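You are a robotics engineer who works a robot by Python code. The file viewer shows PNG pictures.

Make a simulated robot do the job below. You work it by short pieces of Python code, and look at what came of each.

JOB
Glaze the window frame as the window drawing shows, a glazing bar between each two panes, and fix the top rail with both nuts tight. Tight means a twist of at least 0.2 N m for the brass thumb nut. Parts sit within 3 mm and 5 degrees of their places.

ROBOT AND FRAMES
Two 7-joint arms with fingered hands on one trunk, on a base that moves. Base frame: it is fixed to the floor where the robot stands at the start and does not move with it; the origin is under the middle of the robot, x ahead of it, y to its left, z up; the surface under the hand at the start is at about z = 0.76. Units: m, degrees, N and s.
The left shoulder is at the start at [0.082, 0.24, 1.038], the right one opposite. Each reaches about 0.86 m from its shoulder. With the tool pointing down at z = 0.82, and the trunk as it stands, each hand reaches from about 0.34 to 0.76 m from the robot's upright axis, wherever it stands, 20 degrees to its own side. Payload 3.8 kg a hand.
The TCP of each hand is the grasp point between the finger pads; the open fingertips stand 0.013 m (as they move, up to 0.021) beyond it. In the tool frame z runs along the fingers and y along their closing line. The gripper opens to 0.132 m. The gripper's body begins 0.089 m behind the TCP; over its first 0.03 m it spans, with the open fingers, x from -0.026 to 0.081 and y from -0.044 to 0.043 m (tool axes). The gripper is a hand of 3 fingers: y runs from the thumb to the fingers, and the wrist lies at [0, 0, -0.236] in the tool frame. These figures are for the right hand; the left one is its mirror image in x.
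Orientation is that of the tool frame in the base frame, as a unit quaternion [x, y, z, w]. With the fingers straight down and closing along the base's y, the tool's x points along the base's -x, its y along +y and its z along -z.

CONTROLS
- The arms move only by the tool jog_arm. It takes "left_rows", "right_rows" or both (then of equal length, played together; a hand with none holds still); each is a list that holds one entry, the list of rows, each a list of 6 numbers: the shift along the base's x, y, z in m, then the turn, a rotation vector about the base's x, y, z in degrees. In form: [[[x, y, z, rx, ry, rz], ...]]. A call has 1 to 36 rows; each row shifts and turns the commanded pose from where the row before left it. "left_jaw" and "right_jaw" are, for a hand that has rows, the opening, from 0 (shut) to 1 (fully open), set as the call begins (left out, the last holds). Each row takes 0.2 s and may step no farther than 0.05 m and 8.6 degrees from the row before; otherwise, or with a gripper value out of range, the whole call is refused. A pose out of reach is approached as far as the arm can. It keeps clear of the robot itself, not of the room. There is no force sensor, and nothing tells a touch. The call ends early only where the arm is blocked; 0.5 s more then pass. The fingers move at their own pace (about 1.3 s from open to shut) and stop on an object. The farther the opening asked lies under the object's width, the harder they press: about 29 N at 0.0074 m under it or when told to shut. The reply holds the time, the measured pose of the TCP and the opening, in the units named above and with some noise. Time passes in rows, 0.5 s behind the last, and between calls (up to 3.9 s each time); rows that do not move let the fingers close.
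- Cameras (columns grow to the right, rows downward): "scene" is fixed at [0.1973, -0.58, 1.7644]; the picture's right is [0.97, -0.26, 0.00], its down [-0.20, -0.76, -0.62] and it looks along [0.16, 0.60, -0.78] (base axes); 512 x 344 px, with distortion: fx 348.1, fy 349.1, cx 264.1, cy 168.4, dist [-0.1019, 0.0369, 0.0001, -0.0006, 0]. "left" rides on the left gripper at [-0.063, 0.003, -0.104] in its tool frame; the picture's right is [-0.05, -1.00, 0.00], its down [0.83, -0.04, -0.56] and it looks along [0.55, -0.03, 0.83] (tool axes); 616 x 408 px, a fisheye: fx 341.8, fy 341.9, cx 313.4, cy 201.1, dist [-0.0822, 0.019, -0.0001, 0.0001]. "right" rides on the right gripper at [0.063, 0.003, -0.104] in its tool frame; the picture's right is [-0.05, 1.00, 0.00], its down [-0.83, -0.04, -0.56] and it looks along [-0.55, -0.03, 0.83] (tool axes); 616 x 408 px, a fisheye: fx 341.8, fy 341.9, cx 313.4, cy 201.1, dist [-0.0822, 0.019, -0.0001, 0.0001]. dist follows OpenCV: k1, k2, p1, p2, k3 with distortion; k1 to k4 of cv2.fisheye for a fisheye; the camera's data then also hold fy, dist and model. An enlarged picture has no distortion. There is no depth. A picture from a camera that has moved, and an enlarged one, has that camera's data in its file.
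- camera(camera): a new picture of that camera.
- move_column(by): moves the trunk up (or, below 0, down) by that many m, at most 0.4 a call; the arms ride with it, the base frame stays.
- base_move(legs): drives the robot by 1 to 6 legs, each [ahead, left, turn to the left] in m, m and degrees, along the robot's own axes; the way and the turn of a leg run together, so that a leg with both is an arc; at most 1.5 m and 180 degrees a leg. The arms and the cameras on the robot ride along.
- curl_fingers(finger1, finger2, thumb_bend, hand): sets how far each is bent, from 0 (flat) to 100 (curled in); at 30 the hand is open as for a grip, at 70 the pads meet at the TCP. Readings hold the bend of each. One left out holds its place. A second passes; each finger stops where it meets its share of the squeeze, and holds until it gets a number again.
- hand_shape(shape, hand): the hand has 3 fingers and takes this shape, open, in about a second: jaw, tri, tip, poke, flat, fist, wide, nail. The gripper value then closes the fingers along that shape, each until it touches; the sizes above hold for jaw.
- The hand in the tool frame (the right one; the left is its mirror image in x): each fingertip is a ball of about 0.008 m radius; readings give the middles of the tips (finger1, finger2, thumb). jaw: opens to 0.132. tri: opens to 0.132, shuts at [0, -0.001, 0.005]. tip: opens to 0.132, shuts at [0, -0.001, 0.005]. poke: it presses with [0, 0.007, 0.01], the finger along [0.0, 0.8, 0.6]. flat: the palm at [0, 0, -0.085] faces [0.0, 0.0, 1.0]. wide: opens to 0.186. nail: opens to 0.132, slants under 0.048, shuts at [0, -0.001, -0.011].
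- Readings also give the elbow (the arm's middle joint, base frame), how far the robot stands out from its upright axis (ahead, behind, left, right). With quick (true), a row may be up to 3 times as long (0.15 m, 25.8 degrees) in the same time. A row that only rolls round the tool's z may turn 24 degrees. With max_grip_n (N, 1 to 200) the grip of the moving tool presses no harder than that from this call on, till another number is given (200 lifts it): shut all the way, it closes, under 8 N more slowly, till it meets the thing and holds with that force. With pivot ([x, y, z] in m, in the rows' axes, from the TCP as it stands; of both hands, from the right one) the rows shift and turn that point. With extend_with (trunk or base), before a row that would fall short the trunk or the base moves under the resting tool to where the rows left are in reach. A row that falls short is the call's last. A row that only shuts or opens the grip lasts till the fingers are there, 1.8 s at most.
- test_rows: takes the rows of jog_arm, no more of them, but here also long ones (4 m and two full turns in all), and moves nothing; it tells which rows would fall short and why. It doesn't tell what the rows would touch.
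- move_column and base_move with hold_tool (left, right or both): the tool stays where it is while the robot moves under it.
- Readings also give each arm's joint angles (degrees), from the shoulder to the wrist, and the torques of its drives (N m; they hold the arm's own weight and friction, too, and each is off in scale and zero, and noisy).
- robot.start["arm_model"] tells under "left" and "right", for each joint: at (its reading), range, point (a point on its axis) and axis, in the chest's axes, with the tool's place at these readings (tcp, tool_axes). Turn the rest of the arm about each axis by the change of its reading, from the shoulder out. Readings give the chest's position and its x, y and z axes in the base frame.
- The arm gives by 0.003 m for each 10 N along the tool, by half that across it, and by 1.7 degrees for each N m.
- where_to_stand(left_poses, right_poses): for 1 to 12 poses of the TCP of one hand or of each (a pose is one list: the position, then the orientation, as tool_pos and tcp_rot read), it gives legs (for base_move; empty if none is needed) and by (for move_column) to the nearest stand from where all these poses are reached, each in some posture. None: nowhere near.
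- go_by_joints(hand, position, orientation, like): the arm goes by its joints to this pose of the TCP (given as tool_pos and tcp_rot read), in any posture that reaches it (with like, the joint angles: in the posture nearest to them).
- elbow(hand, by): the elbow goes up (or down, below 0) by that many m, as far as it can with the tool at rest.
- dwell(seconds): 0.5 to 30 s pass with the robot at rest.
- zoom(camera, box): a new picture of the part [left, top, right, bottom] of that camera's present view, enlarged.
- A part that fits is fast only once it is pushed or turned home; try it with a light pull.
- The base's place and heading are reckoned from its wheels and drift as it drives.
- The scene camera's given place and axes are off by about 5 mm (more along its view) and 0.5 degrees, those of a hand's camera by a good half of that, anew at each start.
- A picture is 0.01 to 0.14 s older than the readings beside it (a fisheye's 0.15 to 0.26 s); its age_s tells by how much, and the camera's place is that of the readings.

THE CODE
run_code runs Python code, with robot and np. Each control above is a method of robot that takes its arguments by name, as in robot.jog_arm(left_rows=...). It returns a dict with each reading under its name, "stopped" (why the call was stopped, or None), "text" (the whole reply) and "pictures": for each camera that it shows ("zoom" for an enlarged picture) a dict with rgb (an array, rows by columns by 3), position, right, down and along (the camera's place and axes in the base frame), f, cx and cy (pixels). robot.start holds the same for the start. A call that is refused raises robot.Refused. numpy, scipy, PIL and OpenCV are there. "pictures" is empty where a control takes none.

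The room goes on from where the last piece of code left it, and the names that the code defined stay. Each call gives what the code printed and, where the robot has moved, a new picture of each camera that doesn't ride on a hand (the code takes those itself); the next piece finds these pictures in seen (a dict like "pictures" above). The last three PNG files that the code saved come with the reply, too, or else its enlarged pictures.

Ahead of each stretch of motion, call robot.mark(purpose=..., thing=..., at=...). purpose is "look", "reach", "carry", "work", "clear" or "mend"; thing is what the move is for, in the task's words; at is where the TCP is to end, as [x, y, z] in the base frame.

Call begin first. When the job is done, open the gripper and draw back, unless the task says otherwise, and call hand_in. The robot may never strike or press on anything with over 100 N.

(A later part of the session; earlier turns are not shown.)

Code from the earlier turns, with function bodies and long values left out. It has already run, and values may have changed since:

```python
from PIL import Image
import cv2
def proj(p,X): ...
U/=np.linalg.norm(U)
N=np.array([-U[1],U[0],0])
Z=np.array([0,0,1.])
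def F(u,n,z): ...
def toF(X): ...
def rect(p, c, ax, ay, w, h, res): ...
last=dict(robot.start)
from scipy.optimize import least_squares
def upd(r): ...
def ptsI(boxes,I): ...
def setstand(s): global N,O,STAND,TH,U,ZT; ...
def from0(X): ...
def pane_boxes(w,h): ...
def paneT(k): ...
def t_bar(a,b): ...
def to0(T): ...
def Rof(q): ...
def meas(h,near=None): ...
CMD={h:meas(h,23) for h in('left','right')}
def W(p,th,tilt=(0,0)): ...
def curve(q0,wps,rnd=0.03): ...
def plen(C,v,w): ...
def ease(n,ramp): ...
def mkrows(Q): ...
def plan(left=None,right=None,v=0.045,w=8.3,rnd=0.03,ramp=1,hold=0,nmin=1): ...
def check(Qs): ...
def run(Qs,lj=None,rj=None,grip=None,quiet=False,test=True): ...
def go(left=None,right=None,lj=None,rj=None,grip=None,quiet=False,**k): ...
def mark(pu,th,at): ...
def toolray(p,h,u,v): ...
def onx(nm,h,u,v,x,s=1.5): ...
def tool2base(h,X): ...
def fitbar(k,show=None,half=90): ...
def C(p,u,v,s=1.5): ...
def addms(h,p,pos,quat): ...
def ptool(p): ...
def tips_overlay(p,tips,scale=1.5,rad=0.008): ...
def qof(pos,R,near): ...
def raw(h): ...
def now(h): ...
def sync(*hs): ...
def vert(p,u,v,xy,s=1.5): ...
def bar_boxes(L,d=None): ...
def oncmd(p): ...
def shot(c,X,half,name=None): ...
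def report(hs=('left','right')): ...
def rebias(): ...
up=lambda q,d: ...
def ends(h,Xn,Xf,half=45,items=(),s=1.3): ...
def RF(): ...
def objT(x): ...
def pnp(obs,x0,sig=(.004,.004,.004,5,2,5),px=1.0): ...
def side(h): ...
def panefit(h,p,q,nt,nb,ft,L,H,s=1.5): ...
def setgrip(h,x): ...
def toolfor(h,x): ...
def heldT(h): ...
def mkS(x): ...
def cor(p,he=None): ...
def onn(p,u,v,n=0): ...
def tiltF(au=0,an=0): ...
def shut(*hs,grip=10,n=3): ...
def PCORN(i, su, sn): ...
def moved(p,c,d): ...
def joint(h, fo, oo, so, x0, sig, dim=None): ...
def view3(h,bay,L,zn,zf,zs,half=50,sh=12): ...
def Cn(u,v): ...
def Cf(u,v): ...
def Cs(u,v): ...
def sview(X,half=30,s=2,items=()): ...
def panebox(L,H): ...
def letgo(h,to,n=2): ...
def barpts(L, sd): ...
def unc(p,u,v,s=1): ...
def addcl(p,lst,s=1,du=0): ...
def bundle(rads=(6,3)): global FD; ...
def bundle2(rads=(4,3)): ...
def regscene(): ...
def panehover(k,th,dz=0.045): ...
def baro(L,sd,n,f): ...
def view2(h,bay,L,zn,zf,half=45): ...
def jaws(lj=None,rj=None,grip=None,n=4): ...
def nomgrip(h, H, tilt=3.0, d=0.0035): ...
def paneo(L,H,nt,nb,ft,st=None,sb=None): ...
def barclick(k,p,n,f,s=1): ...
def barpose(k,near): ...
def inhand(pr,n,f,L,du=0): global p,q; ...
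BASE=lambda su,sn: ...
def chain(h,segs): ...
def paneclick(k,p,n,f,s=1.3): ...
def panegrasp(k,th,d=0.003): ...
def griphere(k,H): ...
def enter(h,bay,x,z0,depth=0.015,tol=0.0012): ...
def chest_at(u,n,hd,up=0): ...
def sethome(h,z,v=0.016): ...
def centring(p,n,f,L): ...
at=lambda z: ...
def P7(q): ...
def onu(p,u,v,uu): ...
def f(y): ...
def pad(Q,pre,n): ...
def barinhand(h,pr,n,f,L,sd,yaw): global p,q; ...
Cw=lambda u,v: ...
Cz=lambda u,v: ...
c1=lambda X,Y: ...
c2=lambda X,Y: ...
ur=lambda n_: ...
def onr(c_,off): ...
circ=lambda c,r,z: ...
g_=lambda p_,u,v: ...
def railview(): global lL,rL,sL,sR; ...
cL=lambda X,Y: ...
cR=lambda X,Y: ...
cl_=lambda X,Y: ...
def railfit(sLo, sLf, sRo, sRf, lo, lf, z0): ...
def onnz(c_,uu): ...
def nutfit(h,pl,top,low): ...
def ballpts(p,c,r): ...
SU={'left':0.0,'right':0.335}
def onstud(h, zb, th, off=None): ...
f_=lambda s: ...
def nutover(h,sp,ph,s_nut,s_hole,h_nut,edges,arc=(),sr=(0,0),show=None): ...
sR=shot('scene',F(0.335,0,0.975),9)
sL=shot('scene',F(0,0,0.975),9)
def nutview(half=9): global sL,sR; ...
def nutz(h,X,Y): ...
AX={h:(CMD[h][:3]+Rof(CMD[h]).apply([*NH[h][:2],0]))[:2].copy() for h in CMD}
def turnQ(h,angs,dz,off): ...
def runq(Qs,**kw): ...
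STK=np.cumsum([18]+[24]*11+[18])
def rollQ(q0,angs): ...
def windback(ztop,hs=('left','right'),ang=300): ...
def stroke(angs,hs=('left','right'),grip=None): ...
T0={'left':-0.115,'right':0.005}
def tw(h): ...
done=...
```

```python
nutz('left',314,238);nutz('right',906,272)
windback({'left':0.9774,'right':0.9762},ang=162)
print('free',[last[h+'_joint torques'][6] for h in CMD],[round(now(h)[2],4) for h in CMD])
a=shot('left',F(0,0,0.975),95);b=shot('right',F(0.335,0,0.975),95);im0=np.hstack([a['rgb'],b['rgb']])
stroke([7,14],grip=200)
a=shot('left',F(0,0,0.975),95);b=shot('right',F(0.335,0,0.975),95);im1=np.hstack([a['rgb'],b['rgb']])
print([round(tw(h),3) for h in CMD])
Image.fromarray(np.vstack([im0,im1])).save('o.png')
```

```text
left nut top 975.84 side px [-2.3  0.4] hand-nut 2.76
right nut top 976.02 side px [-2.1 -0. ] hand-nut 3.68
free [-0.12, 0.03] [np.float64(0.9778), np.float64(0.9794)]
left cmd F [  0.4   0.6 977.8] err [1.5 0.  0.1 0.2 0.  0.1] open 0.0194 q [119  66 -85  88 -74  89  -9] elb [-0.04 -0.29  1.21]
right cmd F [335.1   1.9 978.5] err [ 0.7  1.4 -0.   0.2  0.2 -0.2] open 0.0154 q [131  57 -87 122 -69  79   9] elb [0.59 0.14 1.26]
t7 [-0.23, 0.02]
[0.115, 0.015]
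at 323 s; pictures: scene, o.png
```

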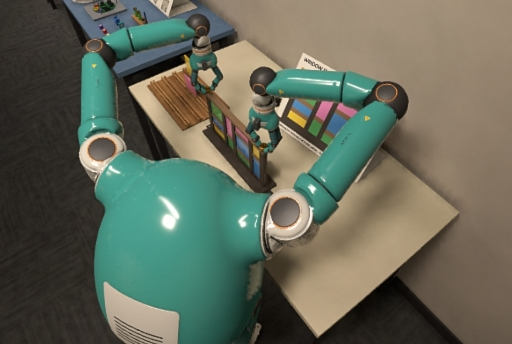

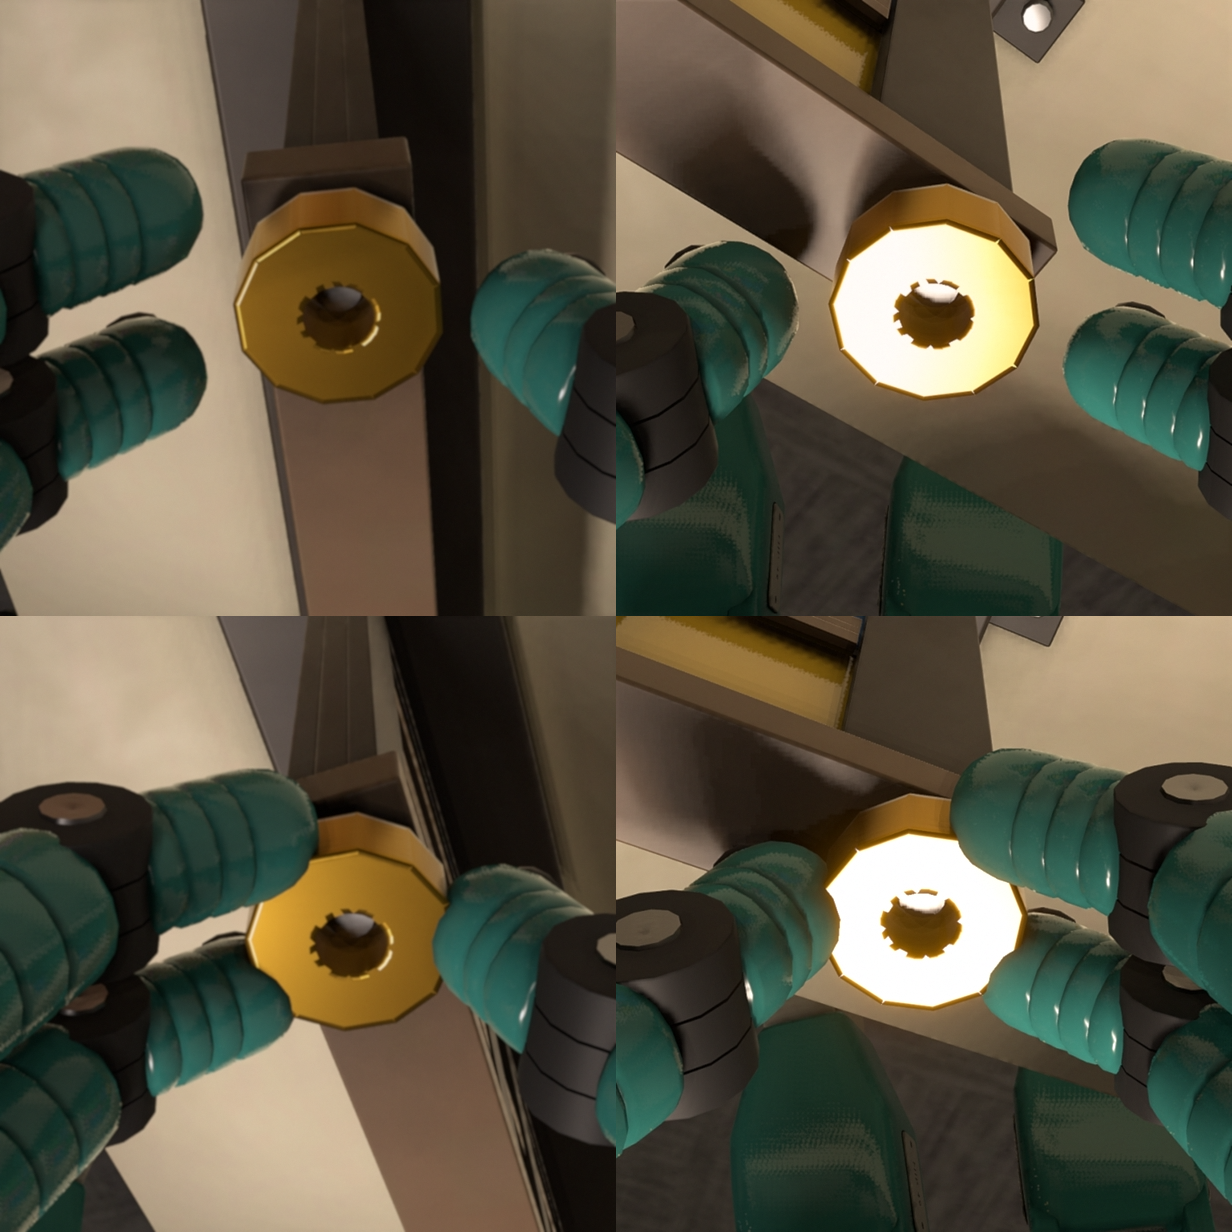

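```python
def topview(h):
    p_=cor(shot(h,F(SU[h],0,0.976),60));t_,R_=ptool(raw(h))
    c_=np.r_[AX[h],0.9758+(0.0005 if h=='left' else 0.001)]
    im=rect(p_,c_,U,N,0.044,0.044,0.0001);return im
def rec():
    return np.hstack([topview('left'),topview('right')])
HIST=[rec()]
stroke([10,20]);print([round(tw(h),3) for h in CMD],last['left_fingertips'],last['right_fingertips'])
HIST.append(rec());Image.fromarray(np.vstack(HIST)).save('o.png')
```

```text
left cmd F [  0.4   0.6 977.8] err [ 0.6 -1.   0.5  0.2 -0.  -0.1] open 0.0193 q [118  66 -83  88 -75  90 -29] elb [-0.04 -0.29  1.2 ]
right cmd F [335.1   1.9 978.5] err [ 2.5  0.3 -0.5  0.5  0.2 -0.1] open 0.0149 q [134  57 -90 122 -68  77  28] elb [0.6  0.14 1.27]
t7 [-0.33, 0.27]
[0.215, 0.265] [[-0.0122, 0.0146, 0.005], [0.0117, 0.012, 0.0038], [-0.0007, -0.0185, 0.003]] [[0.0125, 0.0109, 0.0035], [-0.0113, 0.0146, 0.0067], [0.0005, -0.0185, 0.0037]]
at 323 s; pictures: scene, o.png
```

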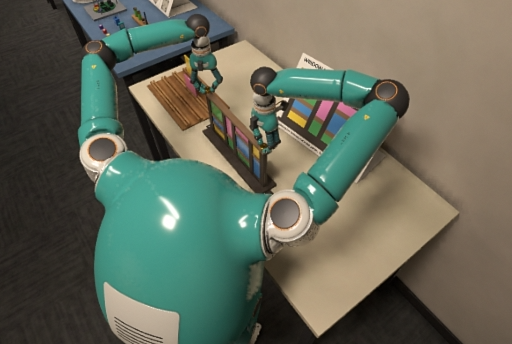

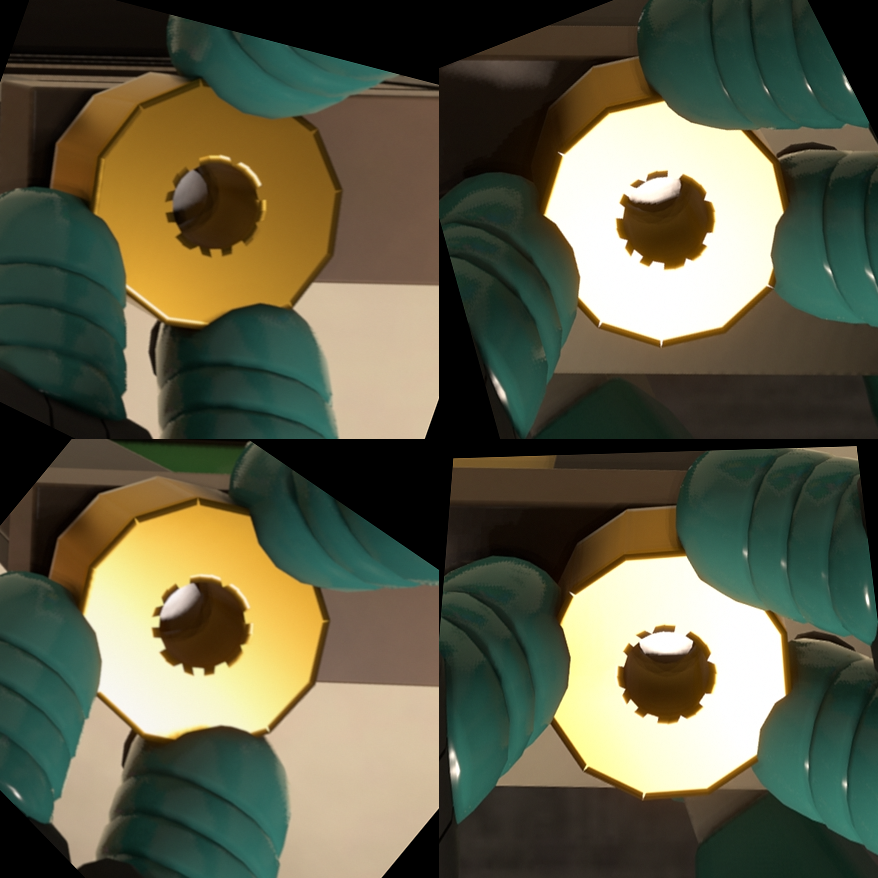

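```python
stroke([10,20]);print([round(tw(h),3) for h in CMD],last['left_fingertips'],last['right_fingertips'])
HIST.append(rec());Image.fromarray(np.vstack(HIST[-2:])).save('o.png')
```

```text
left cmd F [  0.4   0.6 977.8] err [ 0.6 -0.9  0.5  0.2  0.2 -0.1] open 0.0187 q [116  67 -81  88 -76  91 -49] elb [-0.04 -0.3   1.2 ]
right cmd F [335.1   1.9 978.5] err [ 5.5  0.9  0.2  0.4  0.1 -0.2] open 0.0147 q [135  57 -92 122 -67  76  47] elb [0.6  0.14 1.27]
t7 [-0.2, 0.23]
[0.085, 0.225] [[-0.0122, 0.0146, 0.005], [0.0125, 0.0106, 0.0034], [-0.0007, -0.0185, 0.003]] [[0.0118, 0.0066, 0.003], [-0.0118, 0.0168, 0.006], [0.0005, -0.0168, 0.0032]]
at 324 s; pictures: scene, o.png
```

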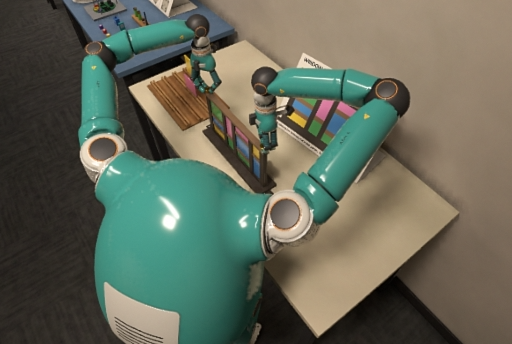

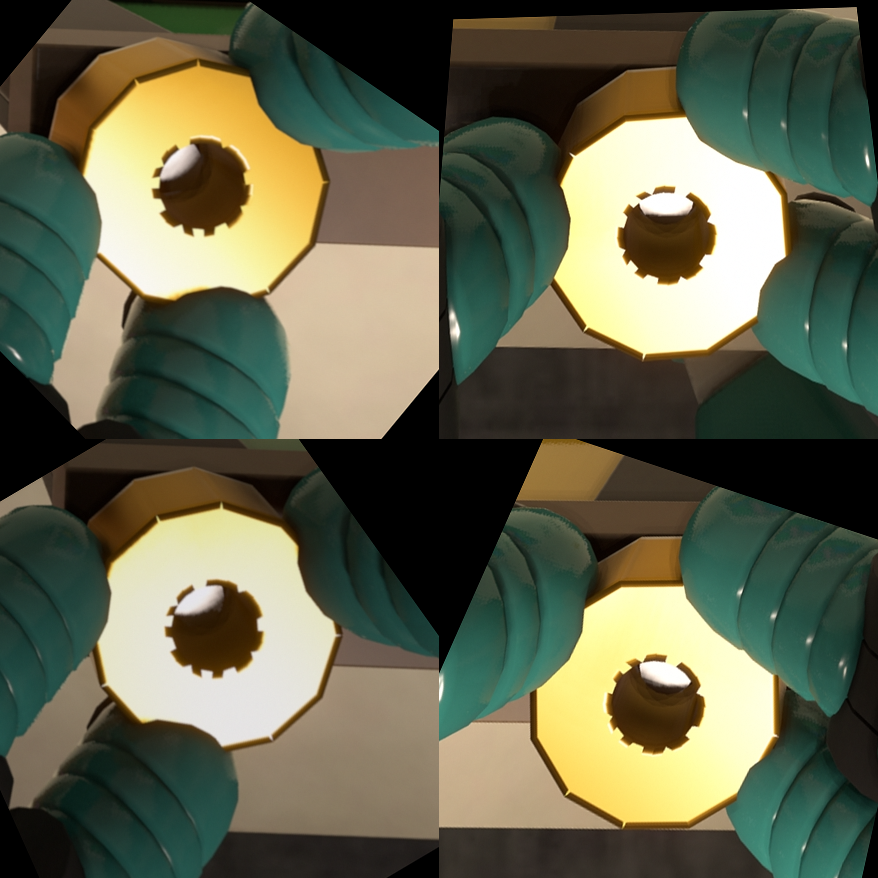

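```python
tg={'left':(124.0,0.9757),'right':(-68.0,0.9765)}
Q={}
for h in CMD:
    q0=CMD[h].copy();st=np.linspace(0,tg[h][0]-q0[3],6)[1:];R_=rollQ(q0,st);q2=R_[-1].copy();q2[2]=tg[h][1]
    Q[h]=np.vstack([q0,q0,q0,R_,q2])
mark('work','brass thumb nut',Q['right'][-1])
runq(Q,left_jaw=0.033/0.132,right_jaw=0.033/0.132);report()
print('free',[last[h+'_joint torques'][6] for h in CMD]);TH0={h:(now(h)[3]-CMD[h][3]) for h in CMD}
HIST=[rec()]
stroke([6,12],grip=200);print([round(tw(h),3) for h in CMD],last['left_fingertips'],last['right_fingertips'])
HIST.append(rec());Image.fromarray(np.vstack(HIST[-2:])).save('o.png')
```

```text
left cmd F [  0.4   0.6 975.7] err [ 0.3  0.8 -0.3 -0.1  0.3 -0.1] open 0.0317 q [121  67 -88  88 -73  88  25] elb [-0.04 -0.3   1.22]
right cmd F [335.1   1.9 976.5] err [ 1.   0.6 -0.8  0.1  0.1  0.1] open 0.0341 q [125  56 -79 122 -71  84 -55] elb [0.59 0.15 1.23]
free [-0.13, 0.01]
left cmd F [  0.4   0.6 975.7] err [ 1.1  0.7 -1.7  0.5 -0.   0.2] open 0.0156 q [120  66 -87  87 -74  88  13] elb [-0.04 -0.29  1.21]
right cmd F [335.1   1.9 976.5] err [ 0.5  2.1 -1.6  0.1  0.2 -0. ] open 0.0178 q [126  56 -81 122 -71  83 -43] elb [0.59 0.15 1.23]
t7 [-0.38, 0.06]
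[0.265, 0.055] [[-0.0119, 0.0129, 0.0049], [0.0122, 0.0135, 0.0058], [-0.0003, -0.0184, 0.004]] [[0.012, 0.0111, 0.0036], [-0.0119, 0.0146, 0.0055], [0.0005, -0.0194, 0.0023]]
at 330 s; pictures: scene, o.png
```

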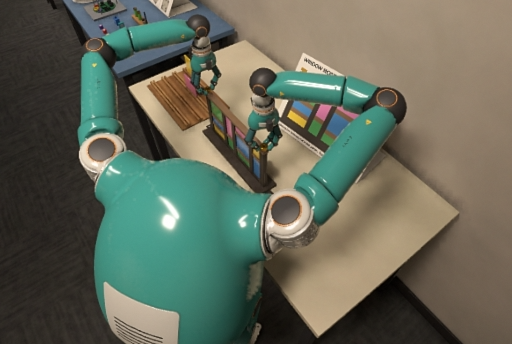

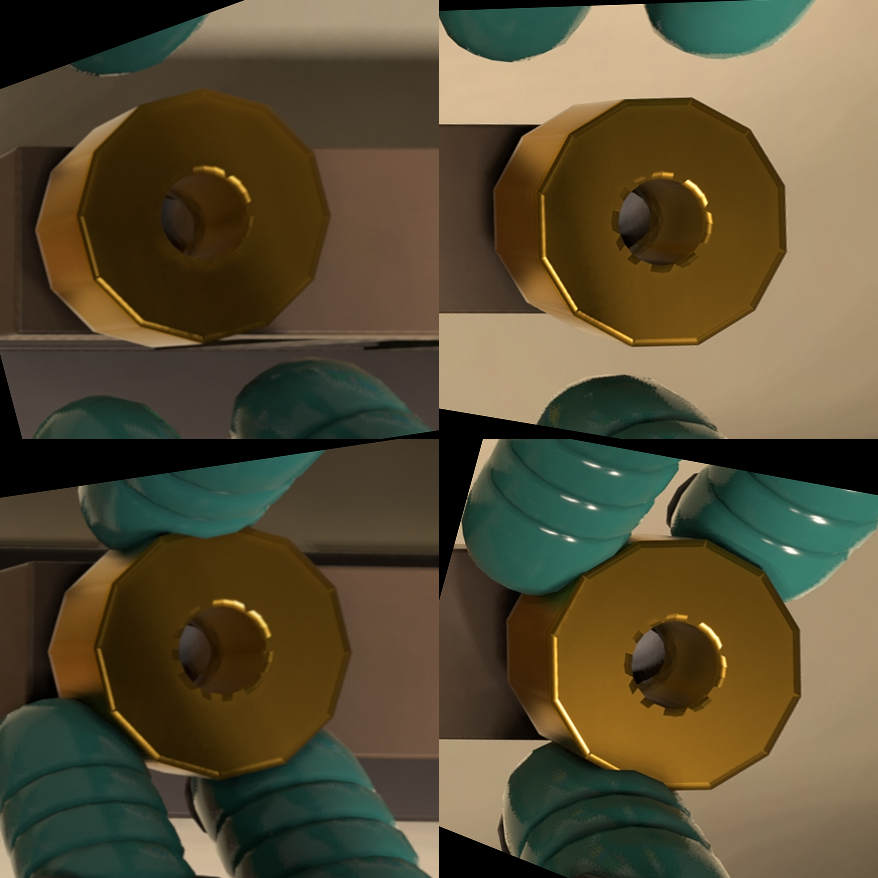

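```python
def twist(d):
    Q={h:np.vstack([CMD[h],rollQ(CMD[h],[-d[h]/2,-d[h]])]) for h in d}
    runq(Q);report(d.keys());print('twist',[round(tw(h),3) for h in CMD],last['left_fingertips'],last['right_fingertips'])
    HIST.append(rec())
twist({'left':6,'right':14})
Image.fromarray(np.vstack(HIST[-2:])).save('o.png')
```

```text
left cmd F [  0.4   0.6 975.7] err [ 2.2 -0.3 -0.8  0.2  0.1  0.3] open 0.0158 q [120  66 -86  88 -74  88   7] elb [-0.04 -0.29  1.21]
right cmd F [335.1   1.9 976.5] err [ 0.6  3.3 -1.5  0.2  0.5  0.1] open 0.0179 q [127  56 -82 122 -71  82 -29] elb [0.6  0.15 1.24]
twist [0.135, 0.215] [[-0.0123, 0.0135, 0.0054], [0.0116, 0.013, 0.0054], [-0.0003, -0.0184, 0.004]] [[0.0118, 0.0087, 0.0047], [-0.0116, 0.0173, 0.0057], [-0.0003, -0.0182, 0.0023]]
at 331 s; pictures: scene, o.png
```

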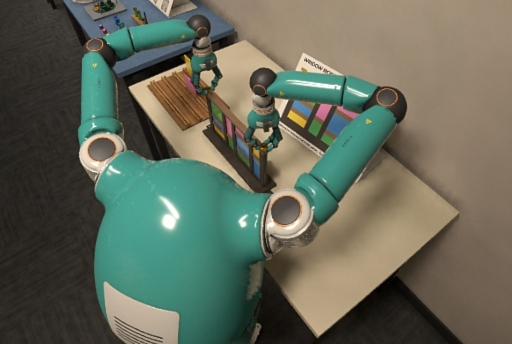

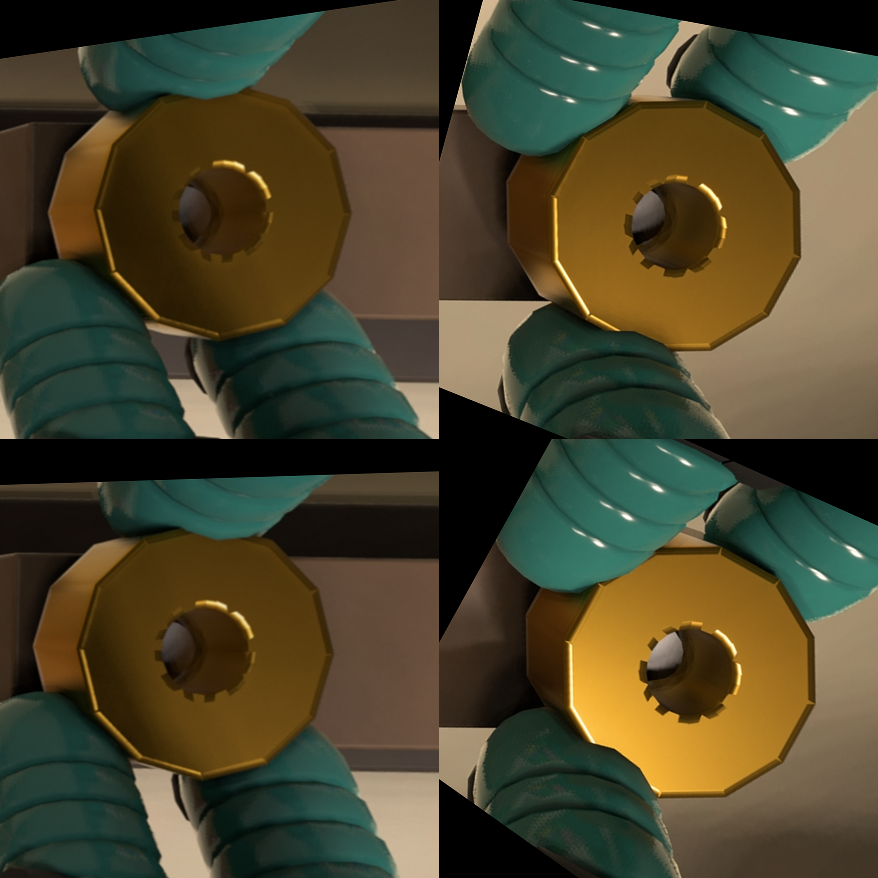

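```python
T0={'left':-0.127,'right':0.012}
twist({'left':22,'right':10})
Image.fromarray(np.vstack(HIST[-2:])).save('o2.png');nutview()
```

```text
left cmd F [  0.4   0.6 975.7] err [ 0.6 -4.7 -0.7  0.3 -0.3  0.4] open 0.0153 q [119  66 -84  88 -74  90 -14] elb [-0.04 -0.3   1.21]
right cmd F [335.1   1.9 976.5] err [ 1.6  4.6 -1.9  0.2  0.5 -0.1] open 0.0167 q [129  57 -84 121 -70  81 -20] elb [0.6  0.15 1.25]
twist [0.193, 0.108] [[-0.0117, 0.0172, 0.0061], [0.0115, 0.0087, 0.0024], [-0.0003, -0.0184, 0.004]] [[0.0122, 0.0061, 0.0028], [-0.0119, 0.0171, 0.0062], [-0.0007, -0.0169, 0.0037]]
at 332 s; pictures: scene, o2.png, o.png
```

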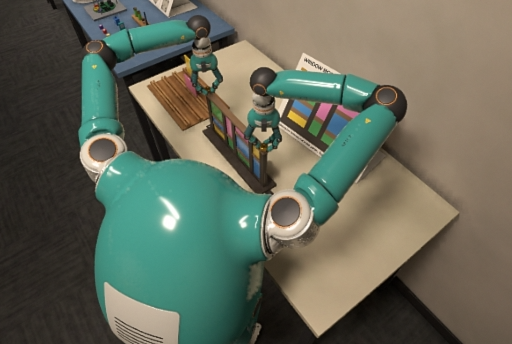

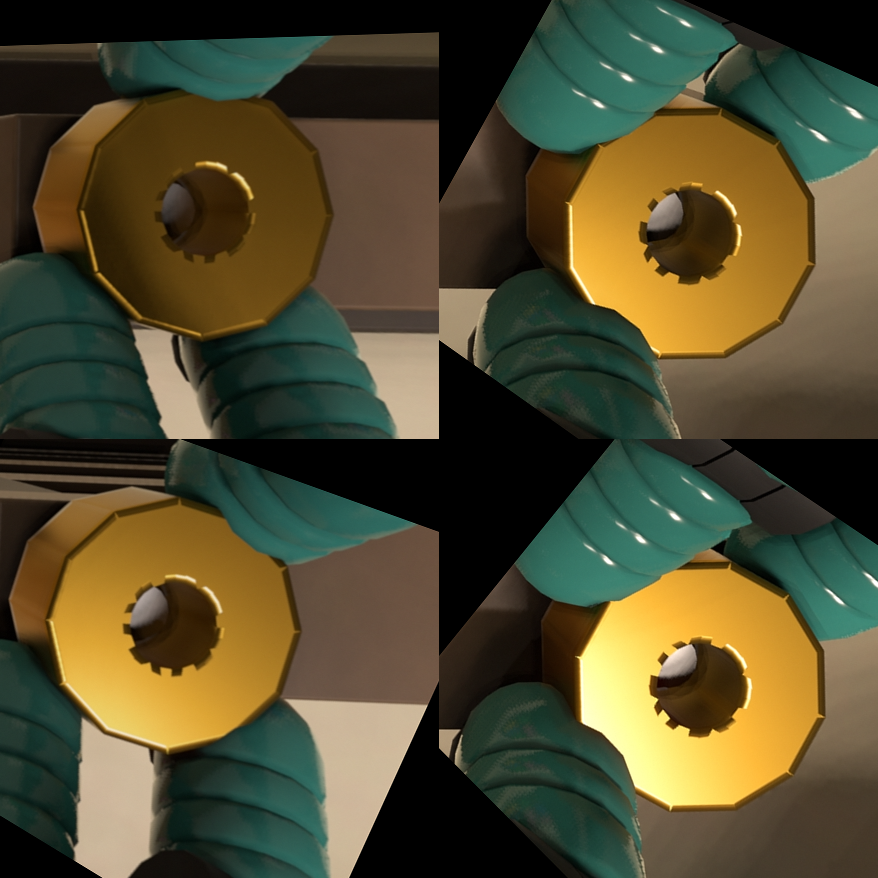

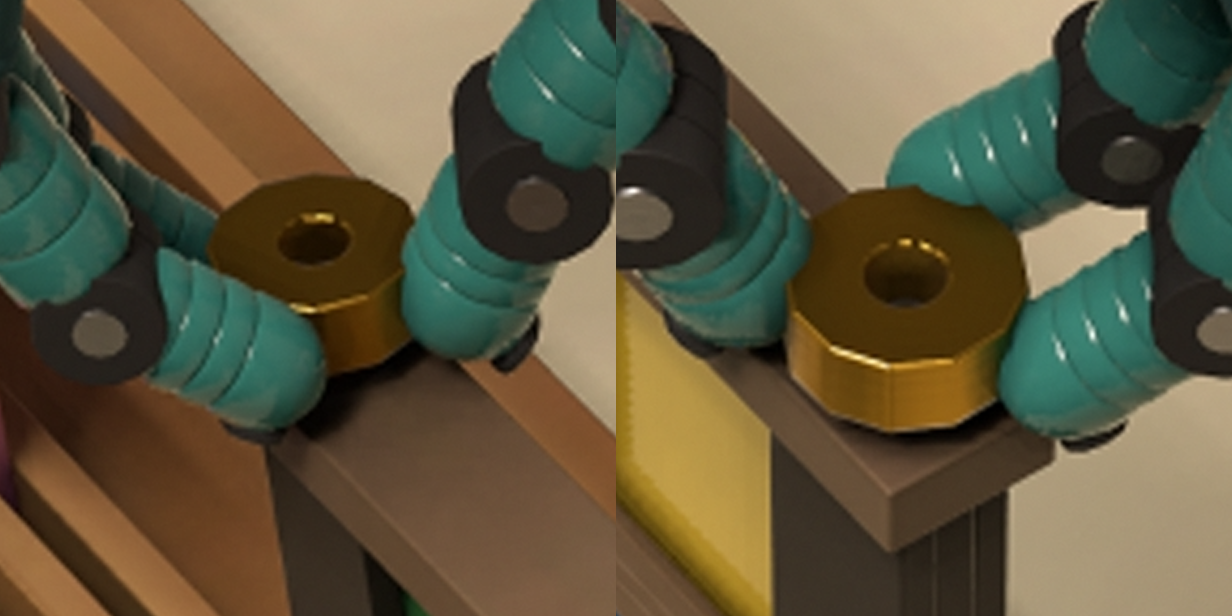

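```python
cl=CMD['left'].copy();cr=CMD['right'].copy()
el=W(F(-0.07,-0.05,1.09),cl[3]);er=W(F(0.50,0.05,1.09),cr[3]-15)
mark('clear','brass thumb nut',er)
jaws(lj=0.06,rj=0.06,n=3)
go(left=[up(cl,0.05),el],right=[up(cr,0.05),er],rnd=0.025,v=0.04)
s=shot('scene',F(0.1675,0,0.875),48)
Image.fromarray(cv2.resize(s['rgb'],None,fx=2.2,fy=2.2,interpolation=cv2.INTER_CUBIC)).save('o2.png')
nutview()
d_=shot('scene',F(0.31,0.33,0.9),55)
fr=rect(cor(shot('scene',F(0.1675,0,0.875),52)),F(0.1675,-0.006,0.875),U,Z,0.42,0.25,0.0005)
Image.fromarray(np.hstack([fr,cv2.resize(d_['rgb'],(740,fr.shape[0]),interpolation=cv2.INTER_CUBIC)])).save('o3.png')
```

```text
open 0.0597 0.0597
left cmd F [ -70.  -50. 1090.] err [ 0.7  1.2 -0.2  0.1  0.1 -0.3] open 0.0597 q [126  74 -81  77 -72 104 -28] elb [-0.04 -0.34  1.25]
right cmd F [ 500.   50. 1090.] err [-0.1  1.2 -1.3  0.2  0.4  0.3] open 0.0597 q [136  91 -74 130 -52  98 -24] elb [0.79 0.1  1.26]
at 335 s; pictures: scene, o2.png, o.png, o3.png
```

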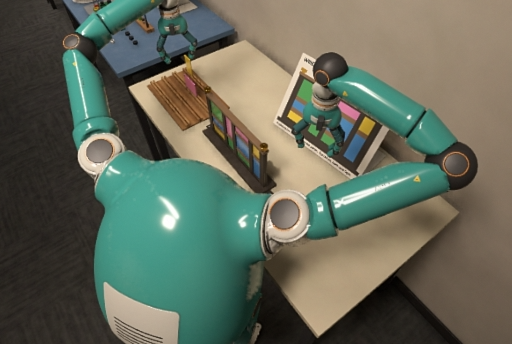

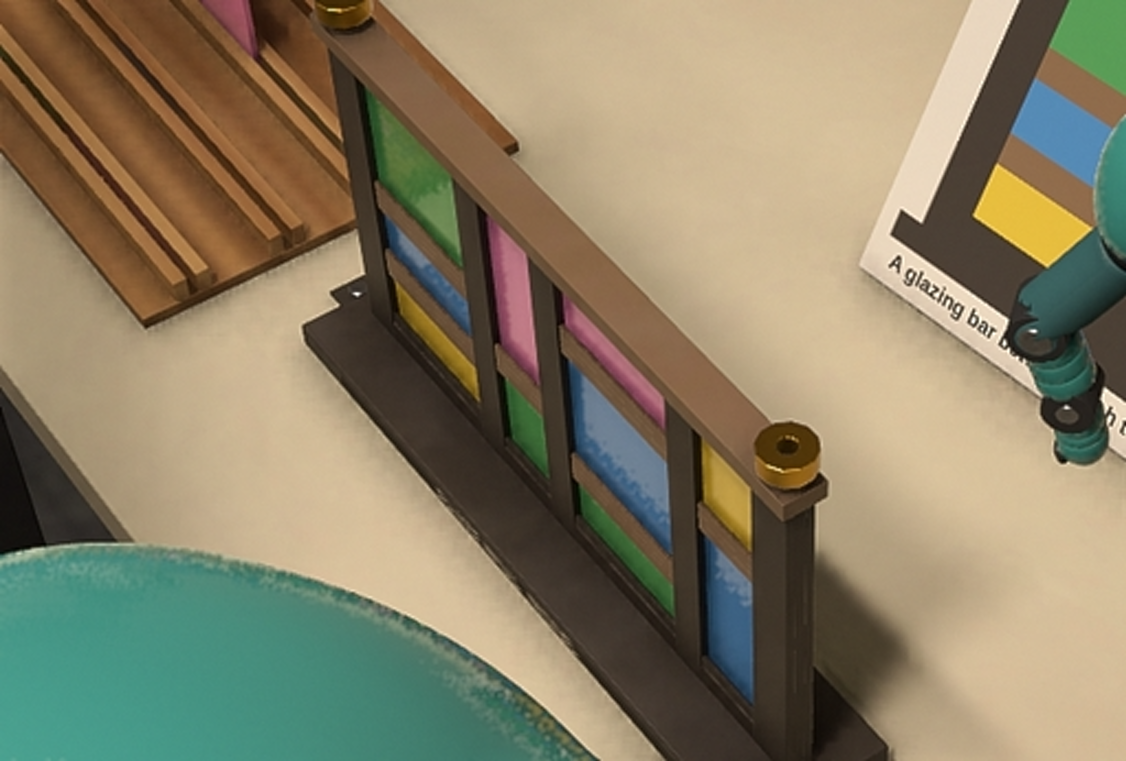

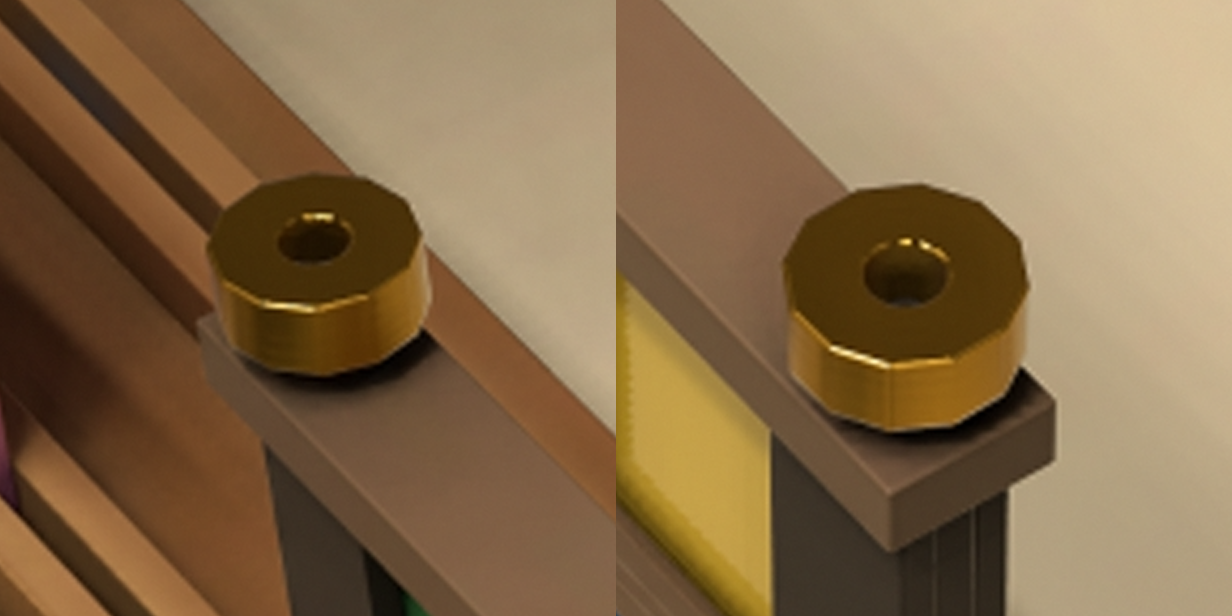

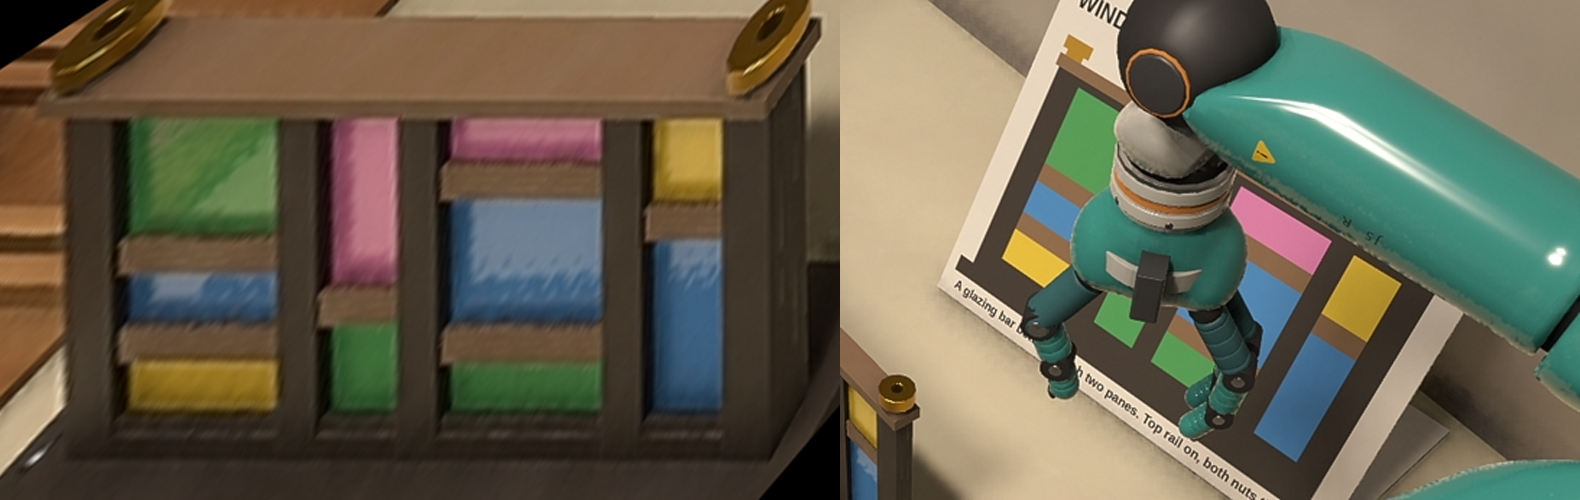

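Request:
hand_in()

```text
Handed in.
```

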